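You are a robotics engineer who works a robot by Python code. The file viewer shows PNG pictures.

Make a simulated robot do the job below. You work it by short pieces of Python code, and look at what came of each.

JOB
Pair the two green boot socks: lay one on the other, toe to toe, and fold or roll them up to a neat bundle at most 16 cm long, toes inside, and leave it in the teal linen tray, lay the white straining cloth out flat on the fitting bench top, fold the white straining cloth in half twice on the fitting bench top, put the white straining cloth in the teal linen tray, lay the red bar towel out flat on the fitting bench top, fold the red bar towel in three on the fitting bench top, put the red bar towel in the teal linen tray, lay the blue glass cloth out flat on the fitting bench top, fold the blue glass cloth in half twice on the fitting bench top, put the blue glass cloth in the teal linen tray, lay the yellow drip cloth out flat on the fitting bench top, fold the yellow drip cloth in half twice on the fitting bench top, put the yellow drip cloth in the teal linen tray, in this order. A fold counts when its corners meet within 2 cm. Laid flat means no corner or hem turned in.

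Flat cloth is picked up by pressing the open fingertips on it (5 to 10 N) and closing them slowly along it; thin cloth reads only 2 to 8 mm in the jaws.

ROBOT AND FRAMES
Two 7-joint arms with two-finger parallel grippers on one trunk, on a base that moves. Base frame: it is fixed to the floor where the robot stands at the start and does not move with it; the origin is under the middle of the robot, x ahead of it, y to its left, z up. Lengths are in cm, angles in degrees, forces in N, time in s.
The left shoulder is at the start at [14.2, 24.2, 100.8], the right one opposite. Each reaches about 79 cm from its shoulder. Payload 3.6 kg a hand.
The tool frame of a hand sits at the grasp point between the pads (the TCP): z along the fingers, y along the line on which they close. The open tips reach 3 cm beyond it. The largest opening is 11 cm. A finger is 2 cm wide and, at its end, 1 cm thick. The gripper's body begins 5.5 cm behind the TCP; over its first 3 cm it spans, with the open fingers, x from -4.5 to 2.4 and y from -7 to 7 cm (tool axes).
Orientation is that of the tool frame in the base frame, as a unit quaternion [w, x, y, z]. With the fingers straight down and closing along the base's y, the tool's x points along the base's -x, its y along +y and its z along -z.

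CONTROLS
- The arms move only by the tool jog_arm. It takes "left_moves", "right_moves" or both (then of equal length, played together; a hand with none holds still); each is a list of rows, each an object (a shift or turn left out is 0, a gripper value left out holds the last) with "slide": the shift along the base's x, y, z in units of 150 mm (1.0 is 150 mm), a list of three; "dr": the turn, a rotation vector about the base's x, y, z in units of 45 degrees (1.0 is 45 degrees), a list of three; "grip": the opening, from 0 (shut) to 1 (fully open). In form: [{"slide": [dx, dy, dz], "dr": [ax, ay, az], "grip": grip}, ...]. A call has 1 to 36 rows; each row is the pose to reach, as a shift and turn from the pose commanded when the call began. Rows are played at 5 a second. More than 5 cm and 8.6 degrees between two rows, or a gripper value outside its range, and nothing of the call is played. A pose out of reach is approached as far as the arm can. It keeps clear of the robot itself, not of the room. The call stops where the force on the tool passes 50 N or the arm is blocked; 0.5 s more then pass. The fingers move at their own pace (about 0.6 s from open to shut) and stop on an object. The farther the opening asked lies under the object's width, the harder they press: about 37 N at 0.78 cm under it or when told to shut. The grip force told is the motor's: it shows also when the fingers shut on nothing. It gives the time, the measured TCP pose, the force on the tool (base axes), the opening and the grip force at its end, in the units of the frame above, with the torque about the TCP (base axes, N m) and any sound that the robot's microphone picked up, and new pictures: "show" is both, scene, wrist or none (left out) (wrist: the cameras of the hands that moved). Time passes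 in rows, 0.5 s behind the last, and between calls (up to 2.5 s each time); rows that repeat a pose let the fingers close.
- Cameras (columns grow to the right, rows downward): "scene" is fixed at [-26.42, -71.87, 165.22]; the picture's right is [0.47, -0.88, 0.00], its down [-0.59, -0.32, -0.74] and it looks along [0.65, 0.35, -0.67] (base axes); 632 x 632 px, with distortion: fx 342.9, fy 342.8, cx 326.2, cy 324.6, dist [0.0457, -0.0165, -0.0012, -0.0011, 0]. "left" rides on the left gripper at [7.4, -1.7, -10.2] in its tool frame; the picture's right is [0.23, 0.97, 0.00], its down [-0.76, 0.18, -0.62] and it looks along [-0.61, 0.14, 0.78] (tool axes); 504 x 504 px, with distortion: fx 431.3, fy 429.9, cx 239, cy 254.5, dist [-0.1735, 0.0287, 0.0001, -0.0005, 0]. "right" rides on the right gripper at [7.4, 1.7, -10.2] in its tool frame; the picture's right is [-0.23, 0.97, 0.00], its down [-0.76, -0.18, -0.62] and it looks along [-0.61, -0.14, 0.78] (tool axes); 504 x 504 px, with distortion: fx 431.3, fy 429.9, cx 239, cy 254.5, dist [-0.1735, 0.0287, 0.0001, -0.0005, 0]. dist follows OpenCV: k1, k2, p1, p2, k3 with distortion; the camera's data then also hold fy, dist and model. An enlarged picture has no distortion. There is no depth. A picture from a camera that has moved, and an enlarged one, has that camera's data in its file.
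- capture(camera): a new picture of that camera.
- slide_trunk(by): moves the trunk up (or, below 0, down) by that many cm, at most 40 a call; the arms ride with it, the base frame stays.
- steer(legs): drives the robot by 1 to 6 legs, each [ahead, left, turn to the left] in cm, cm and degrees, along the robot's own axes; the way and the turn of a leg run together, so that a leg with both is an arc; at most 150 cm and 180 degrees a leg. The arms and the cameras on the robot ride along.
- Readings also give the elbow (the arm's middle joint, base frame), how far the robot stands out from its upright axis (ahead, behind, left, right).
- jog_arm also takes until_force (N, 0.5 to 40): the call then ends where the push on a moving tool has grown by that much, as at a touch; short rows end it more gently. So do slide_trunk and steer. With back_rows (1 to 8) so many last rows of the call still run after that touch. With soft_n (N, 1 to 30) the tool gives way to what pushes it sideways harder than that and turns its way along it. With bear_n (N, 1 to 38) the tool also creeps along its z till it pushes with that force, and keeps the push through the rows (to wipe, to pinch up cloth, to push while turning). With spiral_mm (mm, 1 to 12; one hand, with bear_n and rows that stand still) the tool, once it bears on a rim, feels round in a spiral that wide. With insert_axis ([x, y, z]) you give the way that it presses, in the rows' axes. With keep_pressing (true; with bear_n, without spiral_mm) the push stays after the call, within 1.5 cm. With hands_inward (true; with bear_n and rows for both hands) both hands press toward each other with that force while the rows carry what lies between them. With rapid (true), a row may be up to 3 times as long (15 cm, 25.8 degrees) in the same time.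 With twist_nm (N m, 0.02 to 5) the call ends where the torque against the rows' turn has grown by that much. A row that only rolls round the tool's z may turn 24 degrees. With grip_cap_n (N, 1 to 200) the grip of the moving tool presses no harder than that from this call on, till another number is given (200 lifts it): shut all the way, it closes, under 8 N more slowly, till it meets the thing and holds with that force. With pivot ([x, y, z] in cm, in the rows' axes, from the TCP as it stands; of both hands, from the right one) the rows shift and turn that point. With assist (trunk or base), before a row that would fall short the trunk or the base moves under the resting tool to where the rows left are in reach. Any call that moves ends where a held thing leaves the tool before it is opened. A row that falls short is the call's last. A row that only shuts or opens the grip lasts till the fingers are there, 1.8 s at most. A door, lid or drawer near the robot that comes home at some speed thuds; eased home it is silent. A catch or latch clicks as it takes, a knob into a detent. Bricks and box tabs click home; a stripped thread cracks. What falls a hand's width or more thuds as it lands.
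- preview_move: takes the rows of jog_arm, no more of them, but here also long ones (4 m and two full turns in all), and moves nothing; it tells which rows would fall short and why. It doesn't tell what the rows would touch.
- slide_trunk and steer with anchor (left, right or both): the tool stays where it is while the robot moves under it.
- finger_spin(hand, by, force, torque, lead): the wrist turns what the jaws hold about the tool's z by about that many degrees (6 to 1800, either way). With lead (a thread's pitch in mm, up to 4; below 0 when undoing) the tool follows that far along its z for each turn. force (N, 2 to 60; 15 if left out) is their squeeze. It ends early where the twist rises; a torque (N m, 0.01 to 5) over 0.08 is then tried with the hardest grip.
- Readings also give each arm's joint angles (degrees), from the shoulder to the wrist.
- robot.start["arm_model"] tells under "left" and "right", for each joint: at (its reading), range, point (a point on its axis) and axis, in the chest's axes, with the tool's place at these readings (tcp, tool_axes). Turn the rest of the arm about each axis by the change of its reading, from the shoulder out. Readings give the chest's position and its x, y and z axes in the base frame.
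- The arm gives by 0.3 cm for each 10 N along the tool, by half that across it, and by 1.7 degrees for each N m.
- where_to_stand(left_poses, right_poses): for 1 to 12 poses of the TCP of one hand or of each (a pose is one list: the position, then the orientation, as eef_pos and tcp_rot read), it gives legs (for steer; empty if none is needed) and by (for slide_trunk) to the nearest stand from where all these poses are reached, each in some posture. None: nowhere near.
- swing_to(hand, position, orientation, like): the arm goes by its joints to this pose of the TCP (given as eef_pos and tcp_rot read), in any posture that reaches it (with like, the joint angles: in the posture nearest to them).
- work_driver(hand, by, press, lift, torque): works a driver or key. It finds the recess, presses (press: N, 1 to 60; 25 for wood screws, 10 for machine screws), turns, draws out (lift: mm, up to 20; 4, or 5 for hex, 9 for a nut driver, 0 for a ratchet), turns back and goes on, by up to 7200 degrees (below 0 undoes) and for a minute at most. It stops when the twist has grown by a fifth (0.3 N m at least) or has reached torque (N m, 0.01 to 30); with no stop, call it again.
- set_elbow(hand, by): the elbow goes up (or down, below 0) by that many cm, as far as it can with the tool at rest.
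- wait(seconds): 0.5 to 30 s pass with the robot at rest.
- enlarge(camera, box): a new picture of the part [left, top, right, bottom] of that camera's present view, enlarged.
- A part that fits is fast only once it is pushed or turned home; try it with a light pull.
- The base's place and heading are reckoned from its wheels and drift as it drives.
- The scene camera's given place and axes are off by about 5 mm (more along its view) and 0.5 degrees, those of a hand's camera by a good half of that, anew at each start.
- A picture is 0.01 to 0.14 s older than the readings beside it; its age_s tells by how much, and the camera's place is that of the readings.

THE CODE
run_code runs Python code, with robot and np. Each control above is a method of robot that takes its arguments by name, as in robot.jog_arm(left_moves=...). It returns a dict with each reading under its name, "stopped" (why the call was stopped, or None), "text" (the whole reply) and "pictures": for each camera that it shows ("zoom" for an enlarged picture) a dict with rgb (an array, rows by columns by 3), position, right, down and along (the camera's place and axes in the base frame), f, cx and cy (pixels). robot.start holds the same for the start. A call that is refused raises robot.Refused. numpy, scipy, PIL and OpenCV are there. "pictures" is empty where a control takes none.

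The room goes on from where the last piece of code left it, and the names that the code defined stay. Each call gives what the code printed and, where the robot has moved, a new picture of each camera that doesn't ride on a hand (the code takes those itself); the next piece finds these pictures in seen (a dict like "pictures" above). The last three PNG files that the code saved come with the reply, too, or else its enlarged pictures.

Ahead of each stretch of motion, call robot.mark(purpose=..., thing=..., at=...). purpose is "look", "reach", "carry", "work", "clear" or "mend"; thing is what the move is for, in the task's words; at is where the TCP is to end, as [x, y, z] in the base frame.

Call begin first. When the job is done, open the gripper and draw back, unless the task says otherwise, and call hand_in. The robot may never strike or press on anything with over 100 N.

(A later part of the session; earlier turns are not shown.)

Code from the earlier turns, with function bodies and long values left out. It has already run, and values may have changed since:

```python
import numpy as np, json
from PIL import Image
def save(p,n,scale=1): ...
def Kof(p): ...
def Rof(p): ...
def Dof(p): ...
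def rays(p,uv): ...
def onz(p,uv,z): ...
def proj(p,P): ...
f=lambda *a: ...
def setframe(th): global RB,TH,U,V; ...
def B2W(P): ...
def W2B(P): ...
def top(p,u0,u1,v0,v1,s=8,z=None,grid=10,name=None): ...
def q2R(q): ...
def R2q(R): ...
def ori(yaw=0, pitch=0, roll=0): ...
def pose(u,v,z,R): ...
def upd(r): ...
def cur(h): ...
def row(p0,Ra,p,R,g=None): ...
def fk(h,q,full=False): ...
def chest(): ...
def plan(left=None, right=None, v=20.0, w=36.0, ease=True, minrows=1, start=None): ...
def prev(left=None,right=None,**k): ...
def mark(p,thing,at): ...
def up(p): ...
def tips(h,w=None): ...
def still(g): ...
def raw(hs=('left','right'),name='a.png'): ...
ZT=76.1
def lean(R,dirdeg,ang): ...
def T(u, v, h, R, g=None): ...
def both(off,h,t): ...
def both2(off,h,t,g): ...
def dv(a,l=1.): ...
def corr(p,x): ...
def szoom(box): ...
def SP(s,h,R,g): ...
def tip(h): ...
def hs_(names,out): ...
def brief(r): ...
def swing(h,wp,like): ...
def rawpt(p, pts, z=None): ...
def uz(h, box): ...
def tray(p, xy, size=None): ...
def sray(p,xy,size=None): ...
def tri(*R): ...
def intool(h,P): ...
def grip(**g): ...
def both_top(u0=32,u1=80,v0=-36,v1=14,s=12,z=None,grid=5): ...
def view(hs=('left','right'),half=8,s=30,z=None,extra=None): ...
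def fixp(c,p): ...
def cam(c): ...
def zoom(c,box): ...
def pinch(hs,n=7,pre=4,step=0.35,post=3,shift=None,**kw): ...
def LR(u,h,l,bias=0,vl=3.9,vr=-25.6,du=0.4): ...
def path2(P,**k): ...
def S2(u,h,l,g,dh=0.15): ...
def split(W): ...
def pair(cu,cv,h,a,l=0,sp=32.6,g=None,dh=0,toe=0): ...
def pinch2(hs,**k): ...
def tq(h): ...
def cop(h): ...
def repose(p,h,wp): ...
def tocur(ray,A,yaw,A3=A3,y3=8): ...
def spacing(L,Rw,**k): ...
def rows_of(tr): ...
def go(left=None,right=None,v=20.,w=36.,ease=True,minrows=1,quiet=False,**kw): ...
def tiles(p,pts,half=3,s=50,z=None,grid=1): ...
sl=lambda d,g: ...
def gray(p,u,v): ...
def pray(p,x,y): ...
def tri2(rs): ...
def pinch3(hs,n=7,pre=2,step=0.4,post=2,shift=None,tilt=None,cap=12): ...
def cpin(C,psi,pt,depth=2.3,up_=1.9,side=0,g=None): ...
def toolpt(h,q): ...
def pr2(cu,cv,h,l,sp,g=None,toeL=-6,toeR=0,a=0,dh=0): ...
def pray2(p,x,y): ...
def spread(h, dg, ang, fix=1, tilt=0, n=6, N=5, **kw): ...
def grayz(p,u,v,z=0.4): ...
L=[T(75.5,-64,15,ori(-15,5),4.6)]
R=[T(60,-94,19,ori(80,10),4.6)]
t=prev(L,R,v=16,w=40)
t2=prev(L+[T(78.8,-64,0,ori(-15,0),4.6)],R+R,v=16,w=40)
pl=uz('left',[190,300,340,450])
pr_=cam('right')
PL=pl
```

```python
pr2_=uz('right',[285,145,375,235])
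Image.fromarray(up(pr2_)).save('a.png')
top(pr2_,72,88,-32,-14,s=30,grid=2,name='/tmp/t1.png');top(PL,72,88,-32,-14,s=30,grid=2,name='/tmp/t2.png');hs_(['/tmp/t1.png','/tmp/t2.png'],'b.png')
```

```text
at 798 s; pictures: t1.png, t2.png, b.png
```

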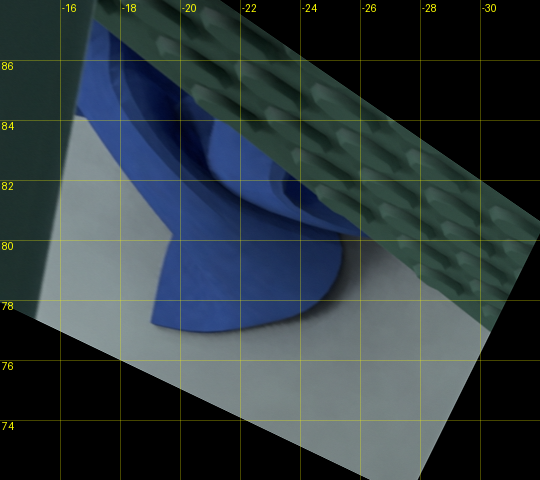

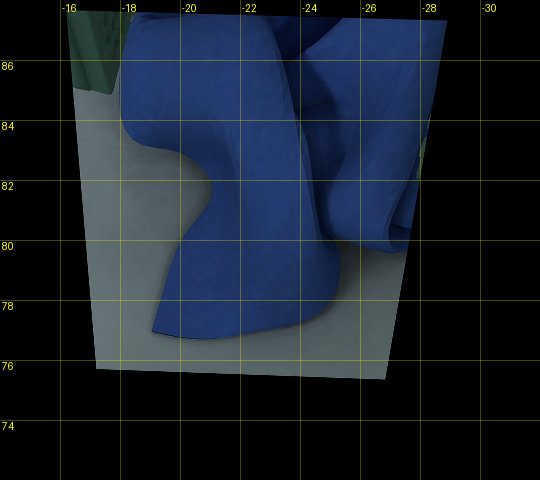

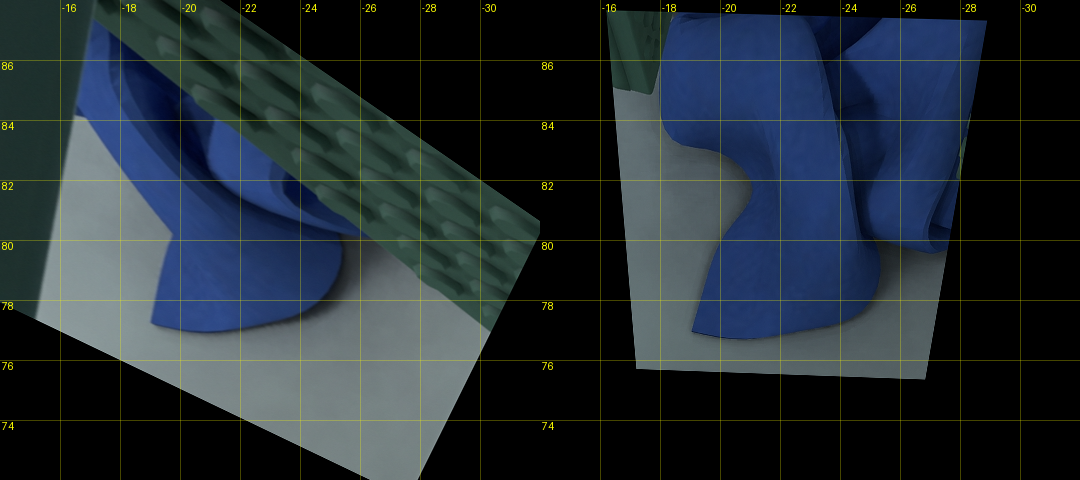

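```python
Rl=ori(-8,0)
mark('reach','blue glass cloth',[78.6,-22.05,ZT+3])
go([T(78.4,-22.05,4,Rl,4.4),T(78.7,-22.05,1.0,Rl,4.4)],None,v=12,quiet=True)
r=go([T(78.7,-22.05,-0.5,Rl,4.4)],None,v=4,until_force=3.5)
print(cop('left'))
view(('left',))
```

```text
l tip=[ 78.71 -21.99   0.21] F=[ 1.4 -1.1  3.2] w=4.42 gf=0 q=[96, 7, -69, 54, 107, -119, 74] elb=[53. -5. 97.]
r tip=[ 59.37 -52.4   18.71] F=[ 0.7 -0.1 -0.5] w=4.65 gf=0 q=[134, 58, -92, 118, 149, -111, 19] elb=[ 40. -79. 111.]
t=801.8 stopped=stopped in row 3 (left hand): the force on the tool changed by as much as was asked; the commanded pose now lies on the row's line, as far along as the tool got chest=[ 23.3 -30.6 103.2] ["stopped in row 3 (left hand): the force on the tool changed by as much as was asked; the commanded pose now lies on the row's line, as far along as the tool got"]
(-0.29, 3.2)
at 802 s; pictures: scene, t.png, a.png, b.png
```

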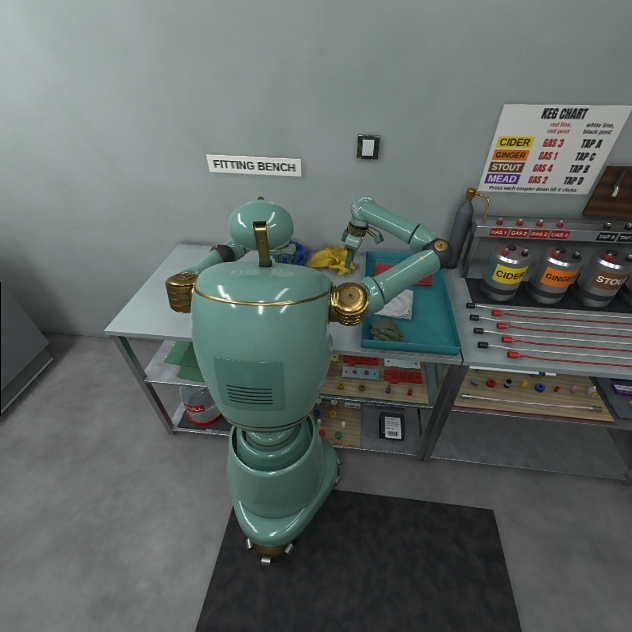

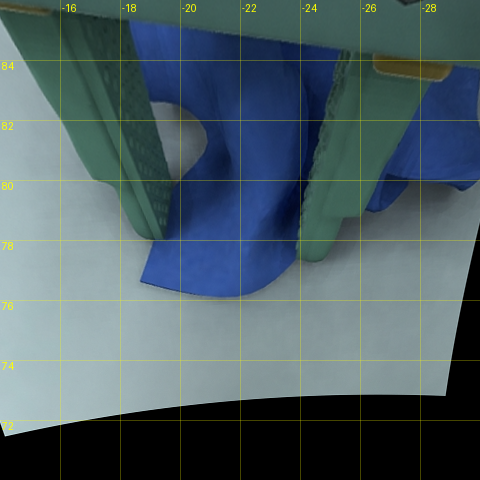

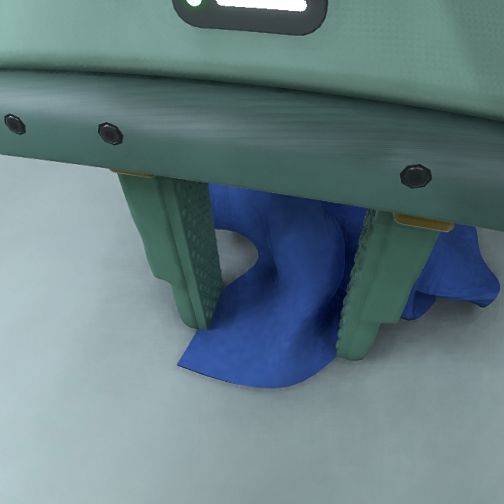

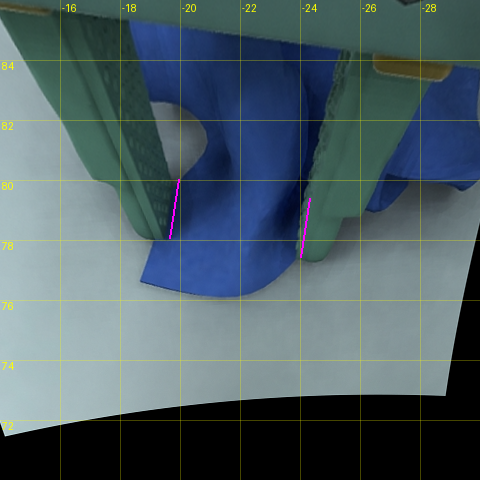

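```python
r=pinch3(['left'],n=6,pre=2,step=0.4,shift={'left':dv(172,0.4)},cap=12)
view(('left',))
```

```text
l tip=[ 78.48 -21.88   0.06] F=[-1.3 -0.6  6. ] w=0.38 gf=14 q=[96, 8, -69, 54, 108, -119, 75] elb=[52. -5. 97.]
r tip=[ 59.36 -52.45  18.64] F=[ 0.9 -0.7 -0.1] w=4.65 gf=0 q=[134, 58, -92, 118, 149, -111, 19] elb=[ 39. -80. 111.]
t=806.9 stopped=None chest=[ 23.3 -30.6 103.2] ['left_mean force: [0.68, -0.68, 5.78]', 'right_mean force: [-0.27, 0.12, 0.1]']
at 807 s; pictures: scene, t.png, a.png, b.png
```

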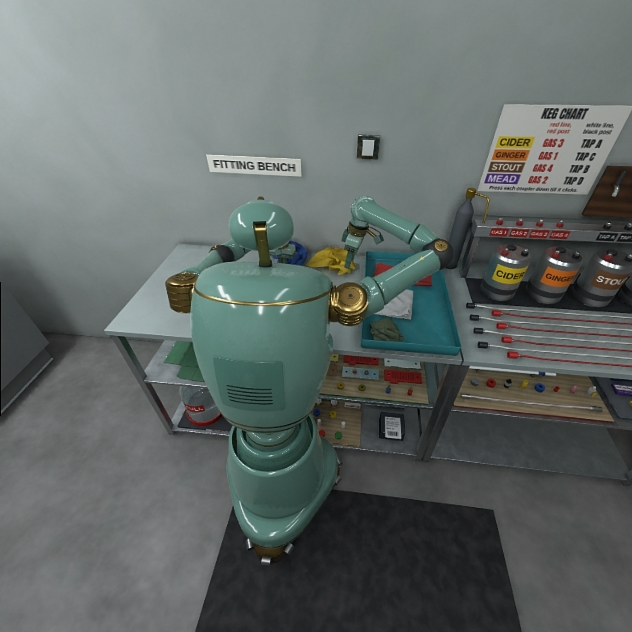

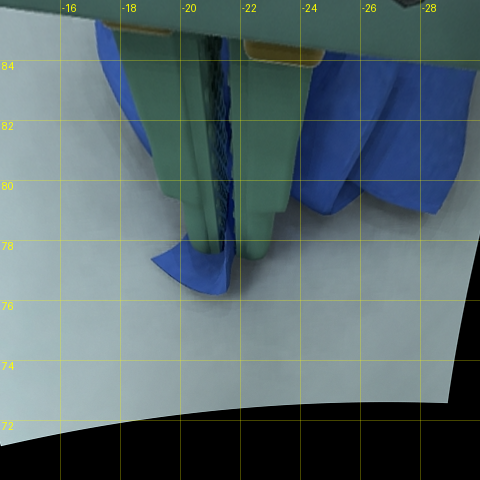

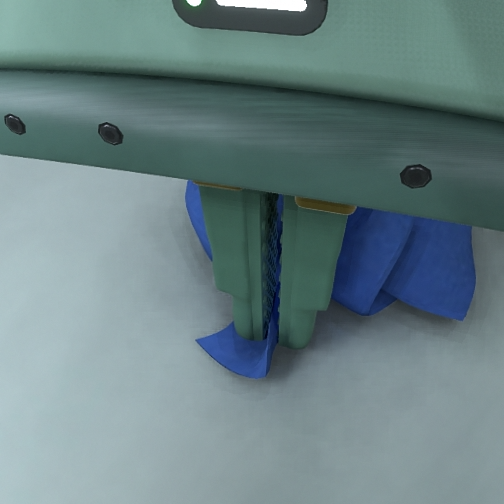

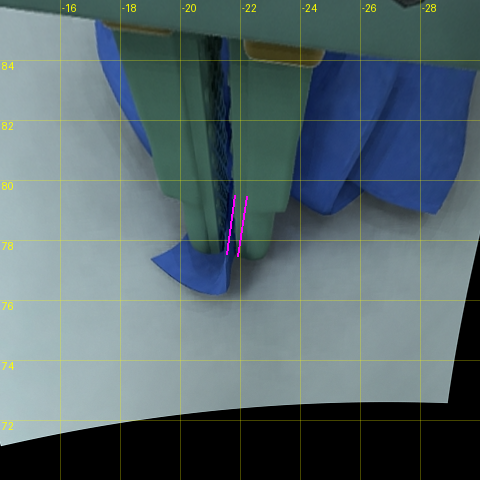

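```python
mark('work','blue glass cloth',[54,-18,ZT+52])
L=[T(76,-21,5,ori(-12,0),0),T(68,-18,15,ori(-50,0),0),T(56,-18,25,ori(-120,0),0)]
R=[T(59.4,-52,19,ori(85,13),4.6),T(60,-50,19.5,ori(95,20),4.6),T(60,-48,20,ori(105,25),4.6)]
t=prev(L,R,v=14,w=45)
if 'every' in t:
    r=go(L,R,v=14,w=45)
    r=upd(robot.slide_trunk(by=24.5,anchor='right'));brief(r)
    ps={h:cam(h) for h in('left','right')};Image.fromarray(np.hstack([up(ps[h]) for h in ps])).save('a.png')
```

```text
17 rows: every row is in reach
l tip=[ 56.03 -17.83  24.6 ] F=[ 1.   0.4 -1. ] w=0.31 gf=11 q=[135, 34, -80, 111, 166, -131, 9] elb=[ 46.   9. 116.]
r tip=[ 60.13 -47.89  20.03] F=[-0.4 -0.4 -1.2] w=4.65 gf=0 q=[123, 55, -82, 109, 156, -107, -12] elb=[ 42. -78. 109.]
t=810.9 stopped=None chest=[ 23.3 -30.4 103.3] []
l tip=[ 55.98 -18.05  49.23] F=[ 0.3  0.6 -1. ] w=0.31 gf=12 q=[126, 30, -93, 95, 159, -123, -12] elb=[ 38.   7. 142.]
r tip=[ 59.88 -47.69  20.13] F=[-0.4 -1.3 -0.1] w=4.65 gf=0 q=[81, 47, -88, 92, 125, -81, -42] elb=[ 37. -75. 122.]
t=815.3 stopped=None chest=[ 15.5 -30.7 128. ] []
at 816 s; pictures: scene, a.png
```

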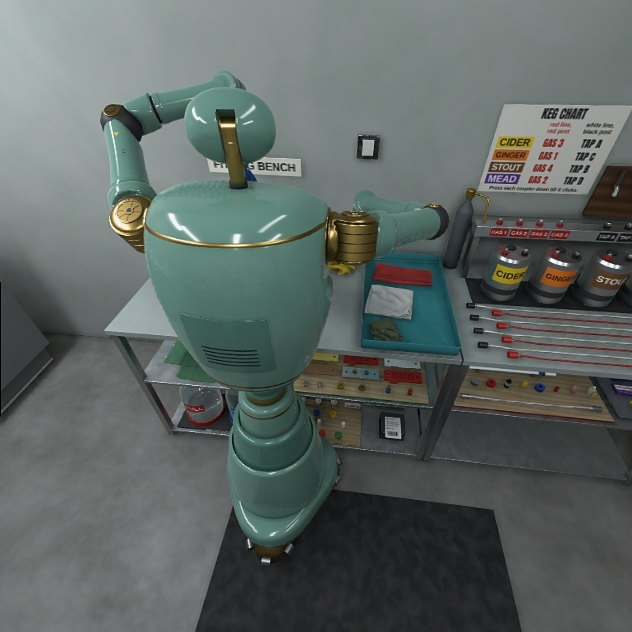

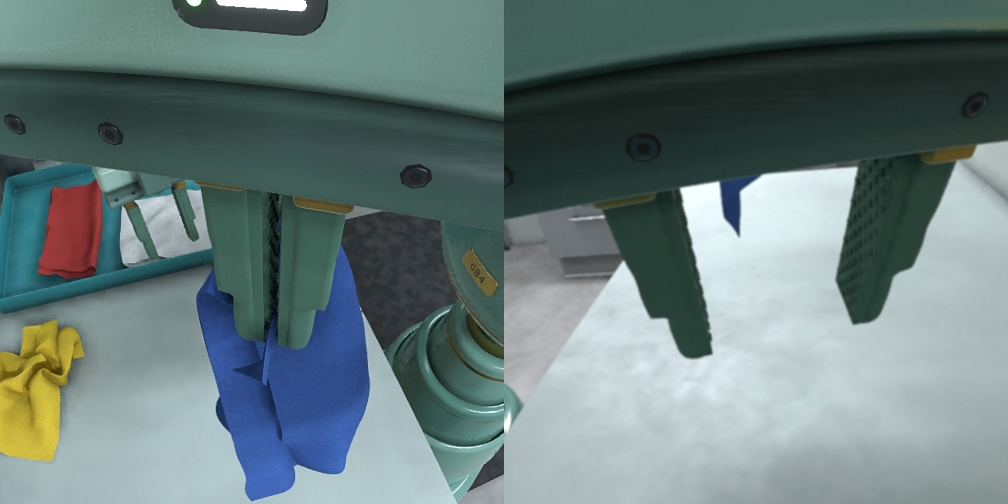

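```python
o,d=tray(ps['right'],(739-504,237));print(o,d)
for s_ in range(30,60,4):print((o+d*s_-[0,0,ZT]).round(1))
pl=uz('left',[160,240,424,504]);Image.fromarray(up(pl)).save('a.png');PLh=pl
top(ps['left'],40,72,-36,-2,s=16,grid=2,z=ZT+20,name='b.png')
```

```text
[ 61.03 -60.15 105.09] [-0.16  0.89 -0.42]
[ 56.4 -33.3  16.4]
[ 55.7 -29.8  14.7]
[ 55.1 -26.2  13. ]
[ 54.5 -22.6  11.4]
[ 53.9 -19.    9.7]
[ 53.2 -15.4   8. ]
[ 52.6 -11.9   6.3]
[52.  -8.3  4.6]
at 816 s; pictures: a.png, b.png
```

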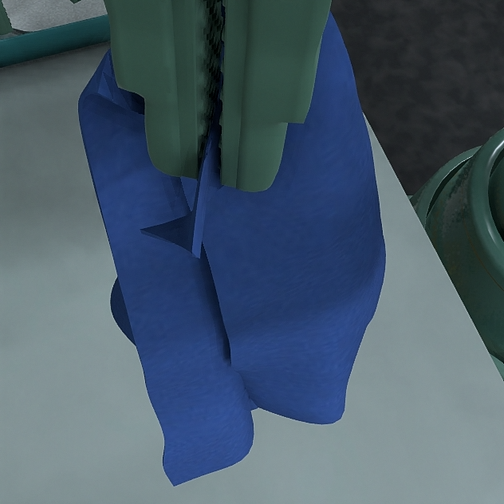

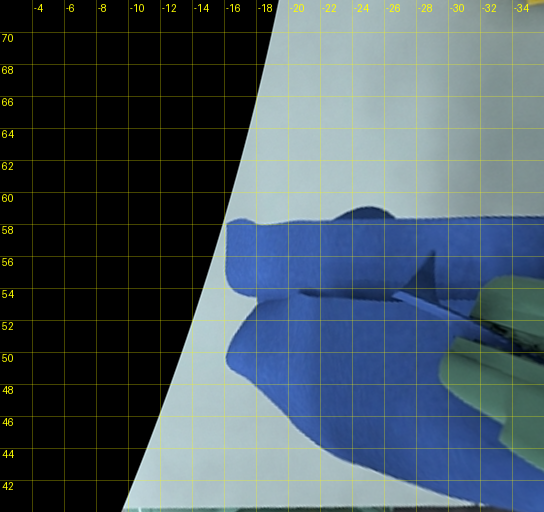

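```python
L=[T(53,-20,46.5,ori(-190,0),0),T(51,-22,44,ori(-260,0),0)]
R=[T(59,-48.5,20.5,ori(103,38),4.2),T(58,-49,21,ori(102,52),4.0)]
t=prev(L,R,v=14,w=45)
if 'every' in t:
    r=go(L,R,v=14,w=45)
    ps={h:cam(h) for h in('left','right')};Image.fromarray(np.hstack([up(ps[h]) for h in ps])).save('a.png')
```

```text
19 rows: every row is in reach
l tip=[ 50.87 -22.16  44.01] F=[-0.3 -0.6 -0.6] w=0.31 gf=11 q=[107, 26, -76, 108, 154, -132, -127] elb=[ 41.   5. 135.]
r tip=[ 58.11 -49.11  20.93] F=[-0.9  0.2  0.3] w=4.04 gf=0 q=[66, 53, -76, 84, 150, -80, -66] elb=[ 33. -78. 118.]
t=820.7 stopped=None chest=[ 15.5 -30.7 128.2] []
at 821 s; pictures: scene, a.png
```

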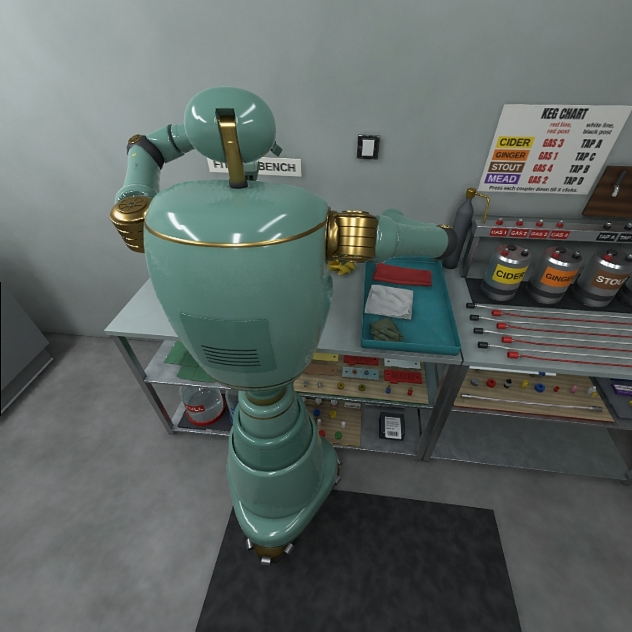

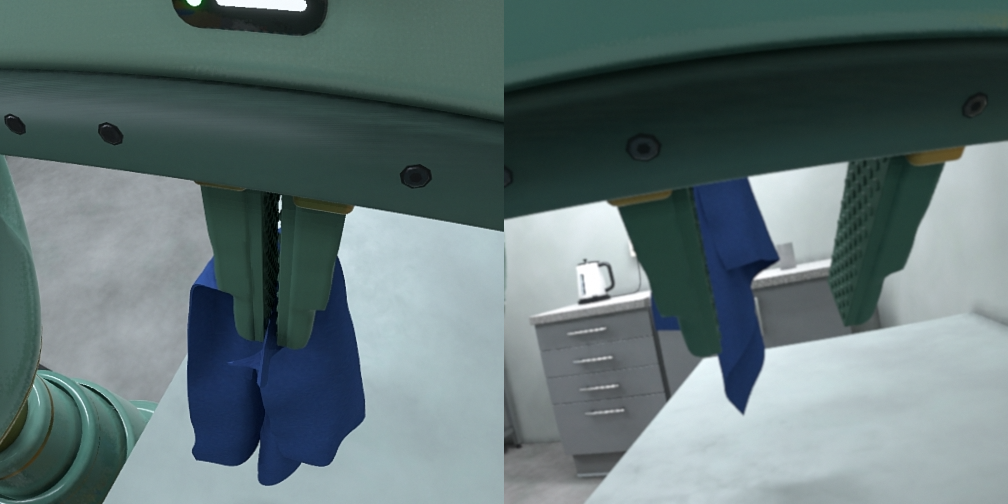

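```python
pr_=uz('right',[110,170,360,420]);pl=uz('left',[150,250,400,500])
Image.fromarray(np.hstack([up(pl),up(pr_)])).save('a.png')
V1={'L':pl,'R':pr_,'hold':cur('left')}
pr3=uz('right',[170,170,310,310]);Image.fromarray(up(pr3)).save('b.png');V1['R2']=pr3
```

```text
at 821 s; pictures: a.png, b.png
```

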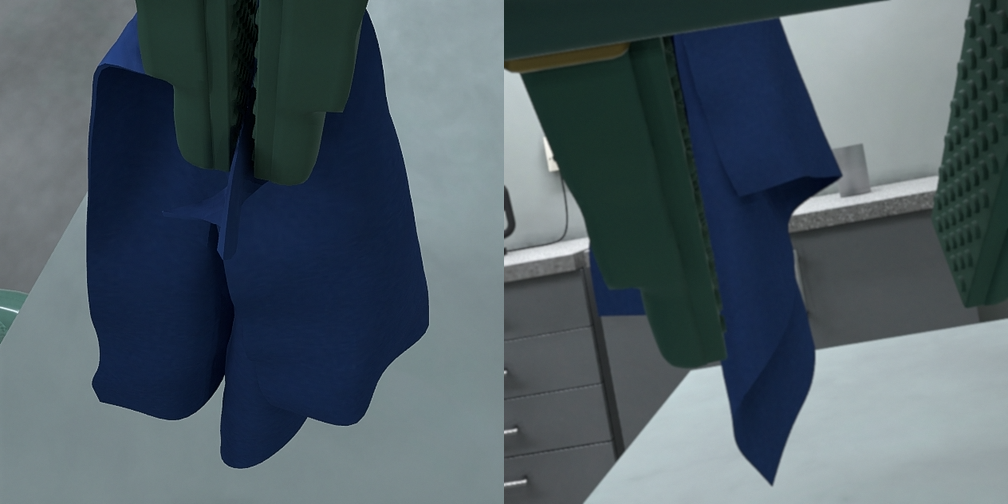

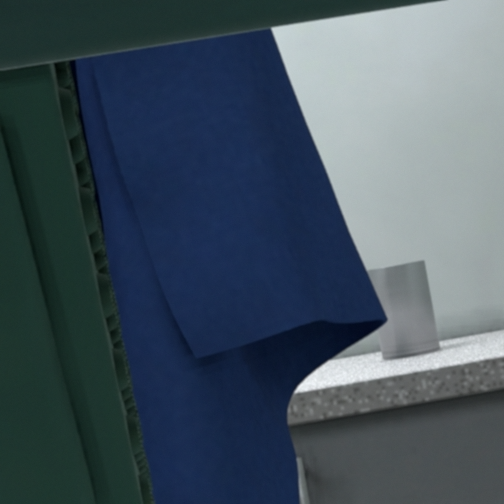

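```python
rB=tray(V1['L'],(100,402))
for hh in (18,16,14,12,10):
    o,d=rB;s_=(ZT+hh-o[2])/d[2];print(hh,(o+d*s_-[0,0,ZT]).round(1))
for xy in [(592,262),(602,315),(645,316)]:
    rr=tray(V1['R'],(xy[0]-504,xy[1]));print(xy,tri(rB,rr))
rD=tray(V1['R2'],(198,357))
for xy in [(265,400),(250,370),(235,310),(308,417)]:print('D',xy,tri(tray(V1['L'],xy),rD))
rC=tray(V1['R'],(772-504,485));o,d=rC
for s_ in (36,40,44,48):print('C',(o+d*s_-[0,0,ZT]).round(1))
for xy in [(180,420),(210,400)]:
    o,d=tray(V1['L'],xy);s_=(ZT+14-o[2])/d[2];print(xy,(o+d*s_-[0,0,ZT]).round(1))
```

```text
18 [ 44.5 -24.1  18. ]
16 [ 44.  -23.8  16. ]
14 [ 43.6 -23.5  14. ]
12 [ 43.1 -23.3  12. ]
10 [ 42.7 -23.   10. ]
(592, 262) (array([ 44.7 , -24.35,  19.82]), [0.21, 0.21])
(602, 315) (array([ 44.32, -23.93,  17.13]), [0.02, 0.02])
(645, 316) (array([ 45.29, -23.64,  16.82]), [1.07, 1.07])
D (265, 400) (array([ 51.68, -21.79,  21.71]), [0.19, 0.19])
D (250, 370) (array([ 51.1 , -20.91,  21.7 ]), [0.62, 0.62])
D (235, 310) (array([ 50.16, -18.83,  21.69]), [1.2, 1.2])
D (308, 417) (array([ 52.61, -21.85,  21.74]), [0.71, 0.71])
C [ 52.7 -31.3  10.3]
C [ 52.  -27.6   8.9]
C [ 51.2 -23.9   7.4]
C [ 50.5 -20.3   6. ]
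(180, 420) [ 47.6 -22.7  14. ]
(210, 400) [ 48.6 -21.3  14. ]
at 821 s; pictures: none, as the robot has not moved
```

```python
B0=np.array([44.32,-23.93,17.13]);hp,hR=V1['hold']
Bt=hR.inv().apply(B2W(B0+[0,0,ZT])-hp)
def Bnow(Bt=Bt,pose=None):
    p,R=pose or cur('left');return W2B(p+R.apply(Bt))-[0,0,ZT]
Lw=T(52,-20,44,ori(-175,0),0);Bp=Bnow(Bt,(B2W(Lw[0]),Lw[1]));print(Bp)
mark('reach','blue glass cloth',Bp+[0,0,ZT+3])
R=[cpin(Bp,94,65,depth=-7,up_=3.0,g=4.6)]
t=prev([Lw],R,v=12,w=35);t2=prev([Lw,Lw],R+[cpin(Bp,94,65,g=4.6)])
if 'every' in t and 'every' in t2:
    r=go([Lw],R,v=12,w=35)
    ps={h:cam(h) for h in('left','right')};Image.fromarray(np.hstack([up(ps[h]) for h in ps])).save('a.png')
```

```text
[ 53.17 -26.44  17.06]
14 rows: every row is in reach
16 rows: every row is in reach
l tip=[ 51.94 -19.98  44.01] F=[ 0.3 -0.4 -1.2] w=0.31 gf=12 q=[123, 31, -95, 108, 151, -111, -63] elb=[ 38.   7. 141.]
r tip=[ 53.58 -33.37  20.04] F=[-0.4  0.5 -0.1] w=4.66 gf=0 q=[55, 45, -77, 99, 136, -46, -66] elb=[ 33. -74. 113.]
t=824.4 stopped=None chest=[ 15.5 -30.7 128.2] []
at 825 s; pictures: scene, a.png
```

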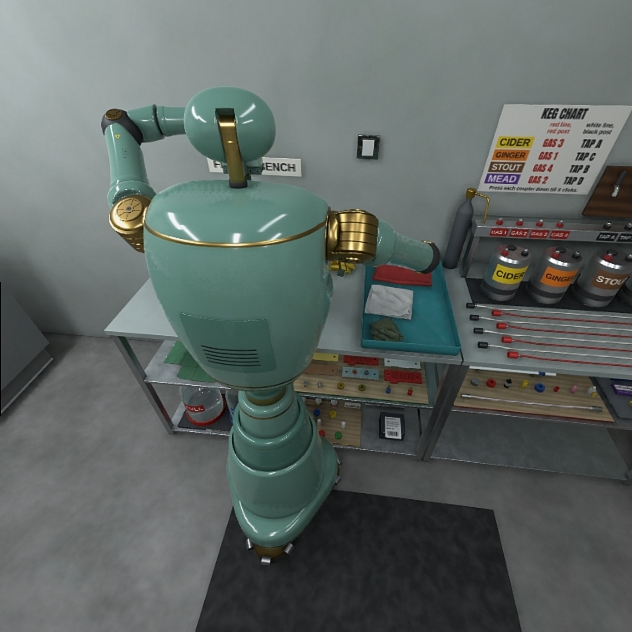

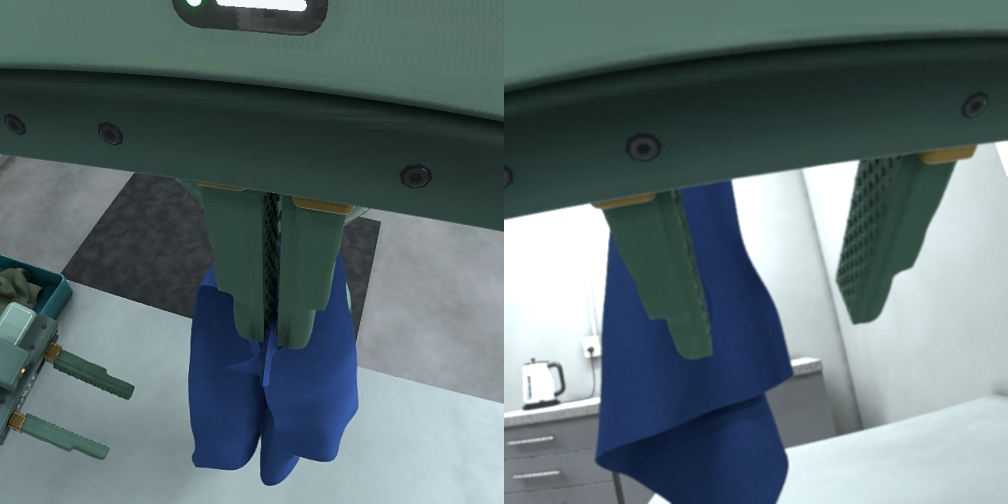

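```python
pr_=uz('right',[70,240,334,504]);pl=uz('left',[150,250,400,500])
Image.fromarray(np.hstack([up(pl),up(pr_)])).save('a.png')
V2={'L':pl,'R':pr_,'hold':cur('left')}
def proj(p,q):
    c=(B2W(np.array(q,float)+[0,0,ZT])-np.array(p['position']))@Rof(p).T
    x=c[0]/c[2];y=c[1]/c[2];r2=x*x+y*y;k1,k2,p1,p2,k3=Dof(p);g=1+k1*r2+k2*r2*r2
    H,W=p['rgb'].shape[:2];return np.array([W-1-(x*g*p['f']+p['cx']),H-1-(y*g*p.get('fy',p['f'])+p['cy'])]).round(0)
print(Bnow(),proj(pl,Bnow()),proj(pr_,Bnow())+[504,0])
```

```text
[ 53.1  -26.25  17.03] [ 97. 401.] [891. 247.]
at 825 s; pictures: a.png
```

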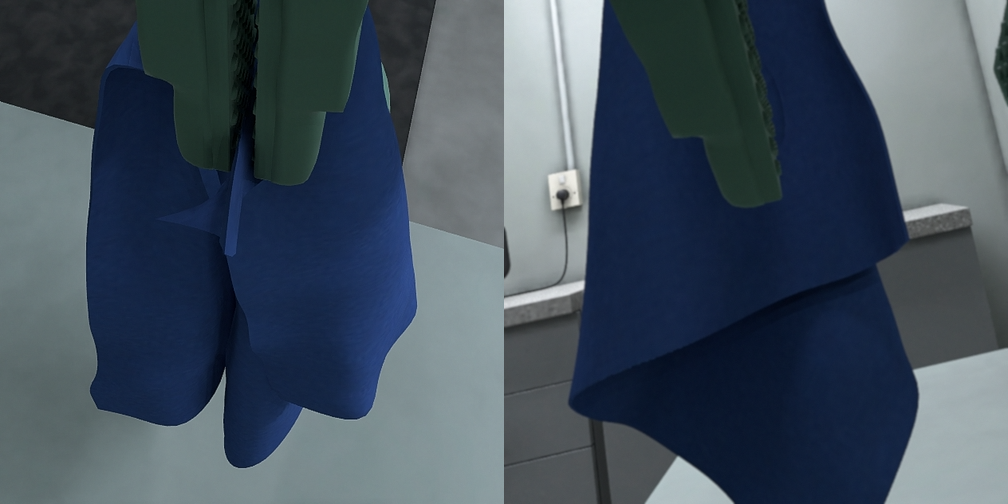

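```python
def curve_match(pA,ptsA,pB,ptsB,n=200):
    ptsB=np.array(ptsB,float);t=np.r_[0,np.cumsum(np.linalg.norm(np.diff(ptsB,axis=0),axis=1))];tt=np.linspace(0,t[-1],n)
    Q=np.c_[np.interp(tt,t,ptsB[:,0]),np.interp(tt,t,ptsB[:,1])];RB=[tray(pB,q) for q in Q];out=[]
    for a_ in ptsA:
        ra=tray(pA,a_);res=[tri(ra,rb) for rb in RB];i=int(np.argmin([r_[1][0] for r_ in res]));out.append(res[i][0]);print(a_,Q[i].round(0),res[i][0].round(1),res[i][1][0])
    return np.array(out)
Rb=[(570-504,402),(600-504,380),(680-504,345),(760-504,312),(820-504,285),(870-504,265),(895-504,254),(907-504,240)]
cm=curve_match(V2['L'],[(88,300),(97,360),(91,392),(98,408),(135,417),(175,425),(205,405),(222,365),(230,320)],V2['R'],Rb)
for xy in [(175,425),(205,405),(222,365),(230,320),(233,295),(225,255),(236,300),(250,345),(275,392),(305,408),(350,419),(375,400),(385,360),(415,315),(410,220)]:
    o,d=tray(V2['L'],xy);print(xy,[(o+d*(ZT+hh-o[2])/d[2])[:2].round(1).tolist() for hh in (18.5,21.5)])
pl2=uz('left',[235,340,325,480]);Image.fromarray(np.clip(up(pl2).astype(float)*2.0,0,255).astype('u1')).save('a.png');V2['L2']=pl2
```

```text
(88, 300) [236. 320.] [ 48.9 -28.7  16.3] 0.01
(97, 360) [333. 278.] [ 51.4 -27.   16.6] 0.0
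(91, 392) [380. 259.] [ 52.8 -26.7  16.8] 0.0
(98, 408) [396. 249.] [ 53.3 -26.1  16.9] 0.01
(135, 417) [389. 255.] [ 53.1 -24.4  16.6] 0.01
(175, 425) [378. 260.] [ 52.8 -22.5  16.4] 0.01
(205, 405) [345. 273.] [ 51.6 -21.5  16.1] 0.01
(222, 365) [291. 296.] [ 49.6 -21.4  15.7] 0.0
(230, 320) [229. 323.] [ 47.3 -21.7  15.4] 0.01
(175, 425) [[53.1, -22.3], [53.6, -22.0]]
(205, 405) [[52.0, -21.3], [52.5, -21.1]]
(222, 365) [[50.2, -21.1], [50.9, -20.9]]
(230, 320) [[48.2, -21.4], [49.0, -21.1]]
(233, 295) [[47.1, -21.6], [48.0, -21.4]]
(225, 255) [[45.3, -22.6], [46.4, -22.3]]
(236, 300) [[47.2, -21.4], [48.1, -21.2]]
(250, 345) [[49.0, -20.2], [49.8, -20.0]]
(275, 392) [[50.5, -18.5], [51.2, -18.5]]
(305, 408) [[50.7, -17.1], [51.4, -17.2]]
(350, 419) [[50.5, -15.1], [51.2, -15.3]]
(375, 400) [[49.4, -14.2], [50.2, -14.5]]
(385, 360) [[47.7, -14.1], [48.5, -14.4]]
(415, 315) [[45.2, -13.2], [46.3, -13.6]]
(410, 220) [[40.7, -14.2], [42.1, -14.5]]
at 825 s; pictures: a.png
```

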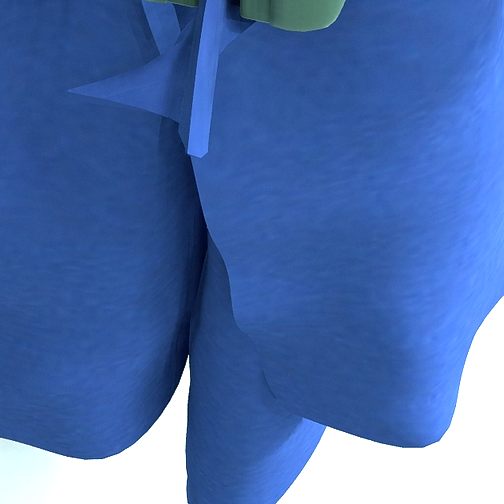

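```python
mark('reach','blue glass cloth',[63,-18,ZT+26])
L=[T(56,-19,44,ori(-100,0),0),T(60,-18,44,ori(-20,0),0),T(63,-17,44,ori(58,0),0)]
R=[T(54,-34,21,ori(82,65),4.6),T(54.5,-33,22.5,ori(68,65),4.6),T(55,-30.5,24,ori(55,65),4.6)]
t=prev(L,R,v=12,w=45)
t2=prev(L+[L[-1]]*2,R+[cpin([63,-18,21.6],15,65,depth=-6,g=4),cpin([63,-18,21.6],15,65,g=4)],v=12,w=45)
if 'every' in t:
    r=go(L,R,v=12,w=45)
    ps={h:cam(h) for h in('left','right')};Image.fromarray(np.hstack([up(ps[h]) for h in ps])).save('a.png')
```

```text
29 rows: every row is in reach
39 rows: every row is in reach
l tip=[ 63.25 -16.9   43.98] F=[-0.4 -0.2  0.5] w=0.30 gf=12 q=[128, 23, -114, 81, 153, -103, 140] elb=[ 38.   4. 144.]
r tip=[ 55.18 -30.57  23.88] F=[0.4 0.1 0.5] w=4.66 gf=0 q=[35, 40, -61, 125, 35, -44, 35] elb=[ 28. -73. 107.]
t=832.6 stopped=None chest=[ 15.4 -30.7 128.2] []
at 833 s; pictures: scene, a.png
```

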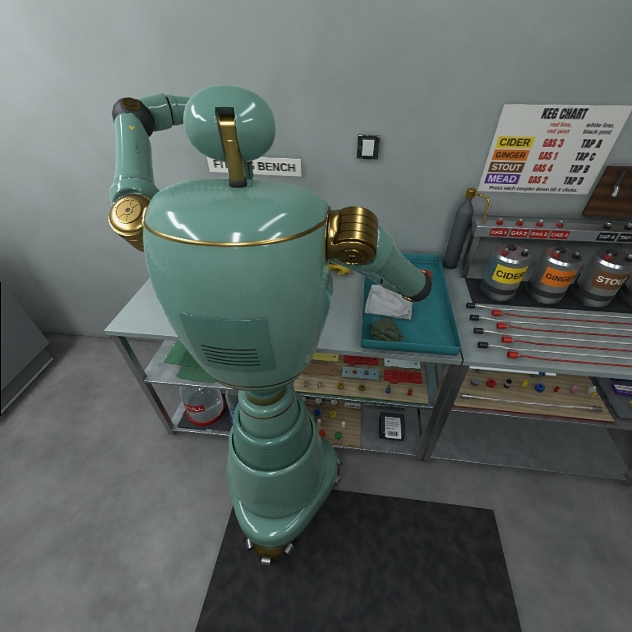

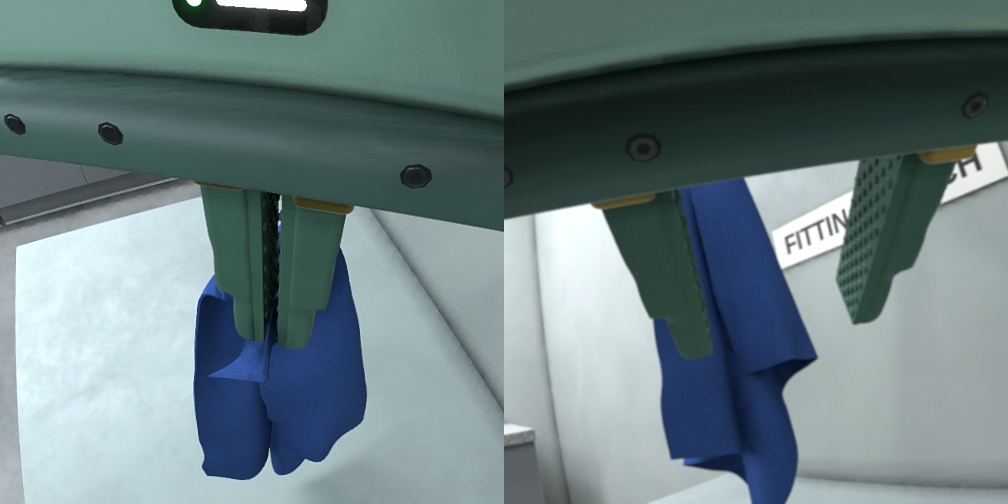

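```python
br=lambda p,k=1.8:np.clip(up(p).astype(float)*k,0,255).astype('u1')
pr_=uz('right',[130,290,340,500]);pl=uz('left',[170,270,390,490])
Image.fromarray(np.hstack([br(pl),br(pr_)])).save('a.png')
V3={'L':pl,'R':pr_,'hold':cur('left')}
pr3=uz('right',[170,170,330,330]);V3['R2']=pr3;Image.fromarray(br(pr3)).save('b.png')
```

```text
at 834 s; pictures: a.png, b.png
```

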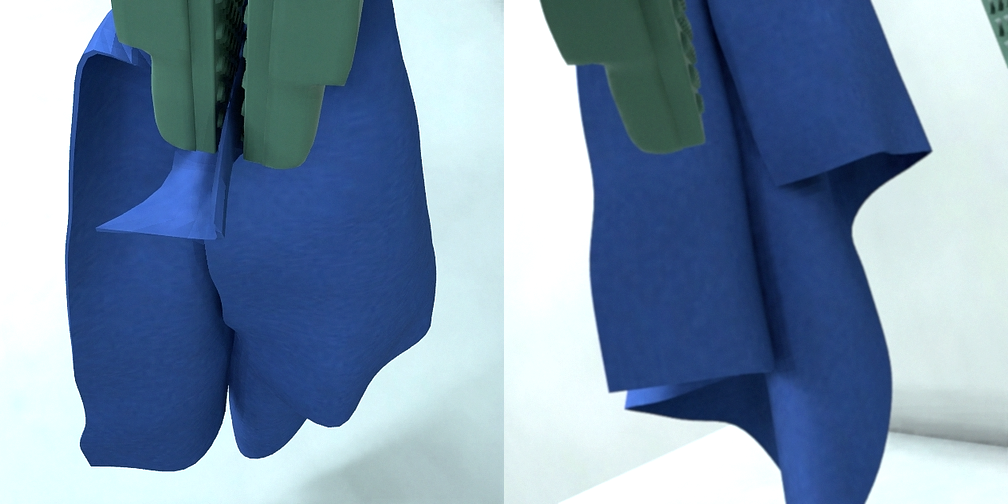

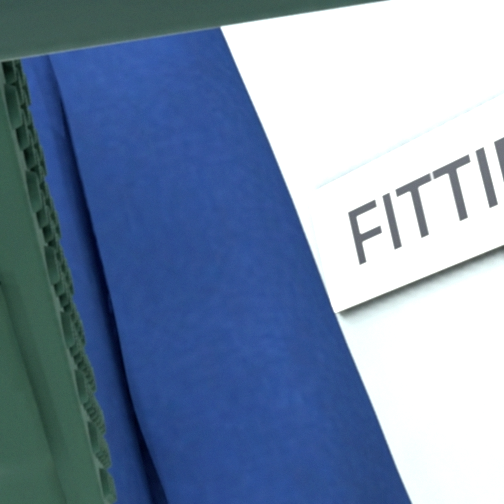

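```python
B3,e=tri(tray(V3['L'],(90,465)),tray(V3['R'],(610-504,390)));print(B3,e)
hem=curve_match(V3['L'],[(85,435),(77,385),(70,310),(69,230),(73,130)],V3['R'],[(610-504,390),(600-504,330),(591-504,260),(595-504,200),(580-504,100),(578-504,65)])
bot=curve_match(V3['L'],[(130,466),(175,470),(205,455),(222,420)],V3['R'],[(610-504,390),(690-504,381),(772-504,372)])
hp,hR=V3['hold'];Bt3=hR.inv().apply(B2W(B3+[0,0,ZT])-hp);print(Bt,Bt3)
pr4=uz('right',[155,420,239,504]);Image.fromarray(br(pr4,2.2)).save('a.png')
pl4=uz('left',[185,270,275,360]);Image.fromarray(br(pl4,1.8)).save('b.png')
```

```text
[ 57.56 -15.88  17.2 ] [0.04, 0.04]
(85, 435) [ 94. 315.] [ 57.8 -15.2  19.1] 0.0
(77, 385) [ 76. 103.] [ 58.3 -15.1  25.2] 0.0
(70, 310) [74. 65.] [ 59.  -13.3  26.6] 0.3
(69, 230) [74. 68.] [ 59.9 -10.9  26.8] 0.61
(73, 130) [74. 67.] [61.2 -7.7 27.4] 0.93
(130, 466) [165. 383.] [ 59.  -16.4  16.9] 0.01
(175, 470) [226. 377.] [ 60.7 -17.   16.6] 0.01
(205, 455) [261. 373.] [ 62.  -16.9  16.3] 0.0
(222, 420) [268. 372.] [ 63.  -15.8  15.9] 0.04
[ 0.6   6.52 29.94] [ 2.13  5.33 29.79]
at 834 s; pictures: a.png, b.png
```

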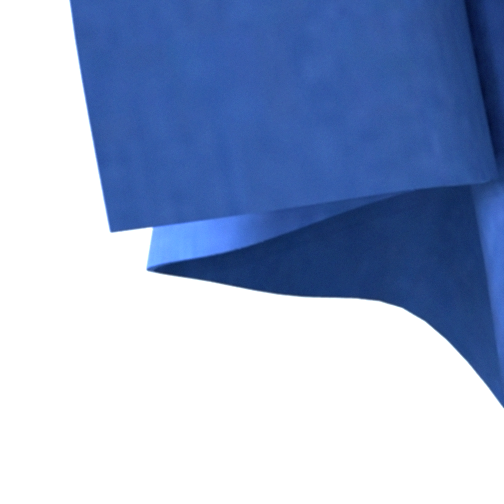

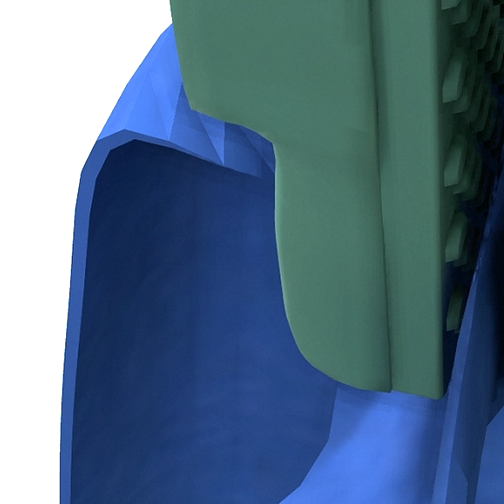

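```python
Lw=T(58,-17,44,ori(-187,0),0);Bp=Bnow(Bt3,(B2W(Lw[0]),Lw[1]));print(Bp)
mark('reach','blue glass cloth',Bp+[0,0,ZT+3])
L=[T(61.5,-17,44,ori(-25,0),0),T(60,-17,44,ori(-105,0),0),Lw]
R=[T(56.5,-31.5,22.5,ori(70,65),4.6),T(58,-31.8,21,ori(84,65),4.6),cpin(Bp,95,65,depth=-8,up_=2.6,g=4.6)]
t=prev(L,R,v=12,w=45);t2=prev(L+[Lw],R+[cpin(Bp,95,65,g=4.6)],v=12,w=45)
if 'every' in t and 'every' in t2:
    r=go(L,R,v=12,w=45)
    pl=uz('left',[60,250,310,500]);pr_=uz('right',[130,250,380,500]);Image.fromarray(np.hstack([br(pl,1.4),br(pr_,1.4)])).save('a.png')
    print(Bnow(Bt3),proj(pl,Bnow(Bt3)),proj(pr_,Bnow(Bt3))+[504,0]);V4={'L':pl,'R':pr_}
```

```text
[ 59.46 -22.55  17.21]
31 rows: every row is in reach
35 rows: every row is in reach
l tip=[ 57.83 -16.94  43.95] F=[-1.  -0.3 -1.1] w=0.28 gf=11 q=[105, 30, -76, 96, 152, -136, -68] elb=[ 40.   7. 134.]
r tip=[ 60.02 -30.6   20.03] F=[-0.5  0.5  1. ] w=4.66 gf=0 q=[58, 32, -72, 80, 140, -57, -65] elb=[ 37. -69. 112.]
t=841.3 stopped=None chest=[ 15.4 -30.6 128.5] []
[ 59.23 -22.53  17.17] [300. 430.] [779. 243.]
at 842 s; pictures: scene, a.png
```

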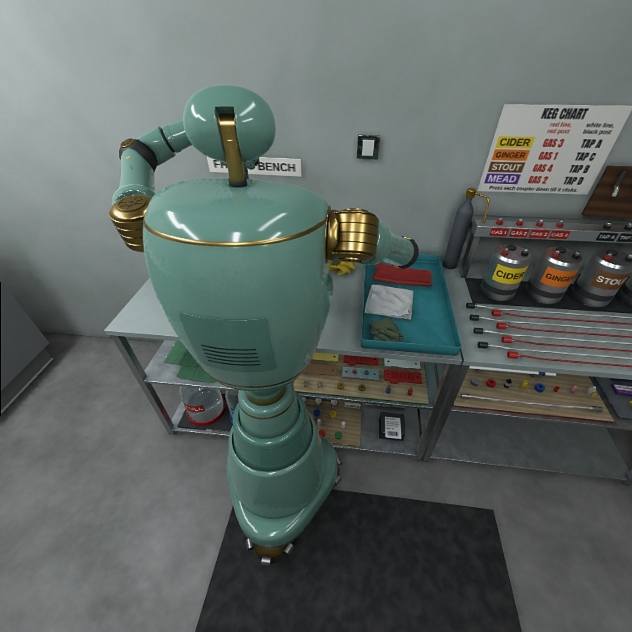

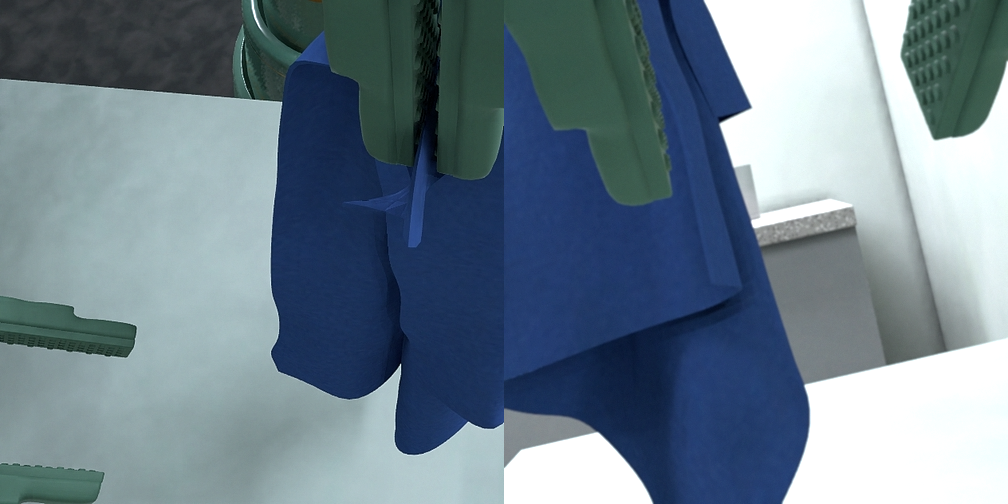

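```python
print(tri(tray(V4['L'],(278,371)),tray(V4['R'],(712-504,288))))
pl=uz('left',[60,250,310,500]);pr_=uz('right',[130,250,380,500]);Image.fromarray(np.hstack([br(pl,1.4),br(pr_,1.4)])).save('a.png');V5={'L':pl,'R':pr_}
```

```text
(array([ 57.03, -24.15,  16.61]), [0.26, 0.26])
at 843 s; pictures: a.png
```

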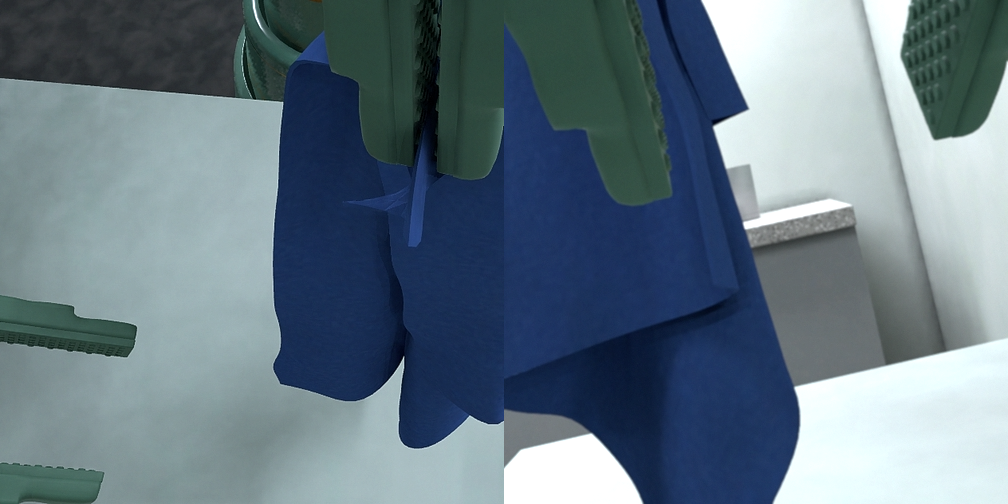

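```python
for a_,b_ in [((281,383),(738,290)),((281,383),(712,287)),((275,368),(712,287))]:print(tri(tray(V5['L'],a_),tray(V5['R'],(b_[0]-504,b_[1]))))
for xy in [(281,383),(315,392),(355,400),(385,388),(402,355)]:
    o,d=tray(V5['L'],xy);print(xy,(o+d*(ZT+16.6-o[2])/d[2])[:2].round(1))
for xy,hh in [((280,335),19.5),((274,280),23)]:
    o,d=tray(V5['L'],xy);print(xy,(o+d*(ZT+hh-o[2])/d[2])[:2].round(1))
pl=uz('left',[60,250,310,500]);pr_=uz('right',[190,330,290,430]);Image.fromarray(np.hstack([br(pl,1.4),br(pr_,1.8)])).save('a.png');V6={'L':pl,'R':pr_}
```

```text
(array([ 57.59, -23.92,  16.4 ]), [0.35, 0.35])
(array([ 57.27, -23.92,  16.55]), [0.01, 0.01])
(array([ 56.99, -24.3 ,  16.66]), [0.32, 0.32])
(281, 383) [ 57.3 -23.9]
(315, 392) [ 57.5 -22.2]
(355, 400) [ 57.6 -20.3]
(385, 388) [ 57.  -18.9]
(402, 355) [ 55.4 -18.3]
(280, 335) [ 55.8 -23.9]
(274, 280) [ 54.5 -23.9]
at 843 s; pictures: a.png
```

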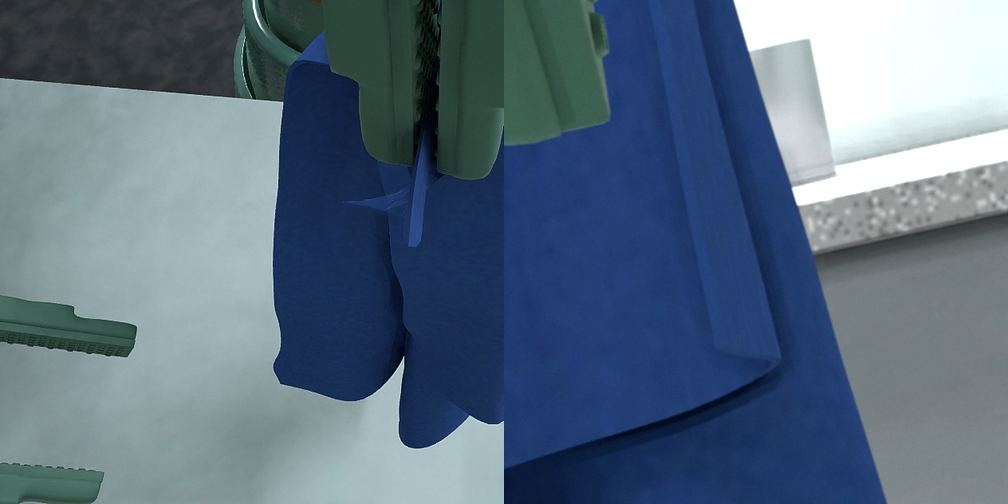

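```python
Bc=np.array([57.2,-23.9,16.55])
R=[cpin(Bc,89,65,depth=-2,up_=2.0,g=4.0),cpin(Bc,88,65,depth=2.4,up_=1.8,g=3.8)]
r=go(None,R,v=7)
pl=uz('left',[120,280,330,490]);pr_=uz('right',[150,230,390,470]);Image.fromarray(np.hstack([br(pl,1.4),br(pr_,1.4)])).save('a.png')
```

```text
l tip=[ 57.8  -16.94  43.94] F=[-0.2 -0.   0.3] w=0.28 gf=12 q=[105, 30, -76, 96, 152, -137, -68] elb=[ 40.   7. 134.]
r tip=[ 57.3  -21.38  18.16] F=[0.7 0.5 0.2] w=3.78 gf=0 q=[58, 25, -81, 86, 121, -34, -56] elb=[ 38. -65. 111.]
t=845.3 stopped=None chest=[ 15.5 -30.6 128.1] []
at 845 s; pictures: scene, a.png
```

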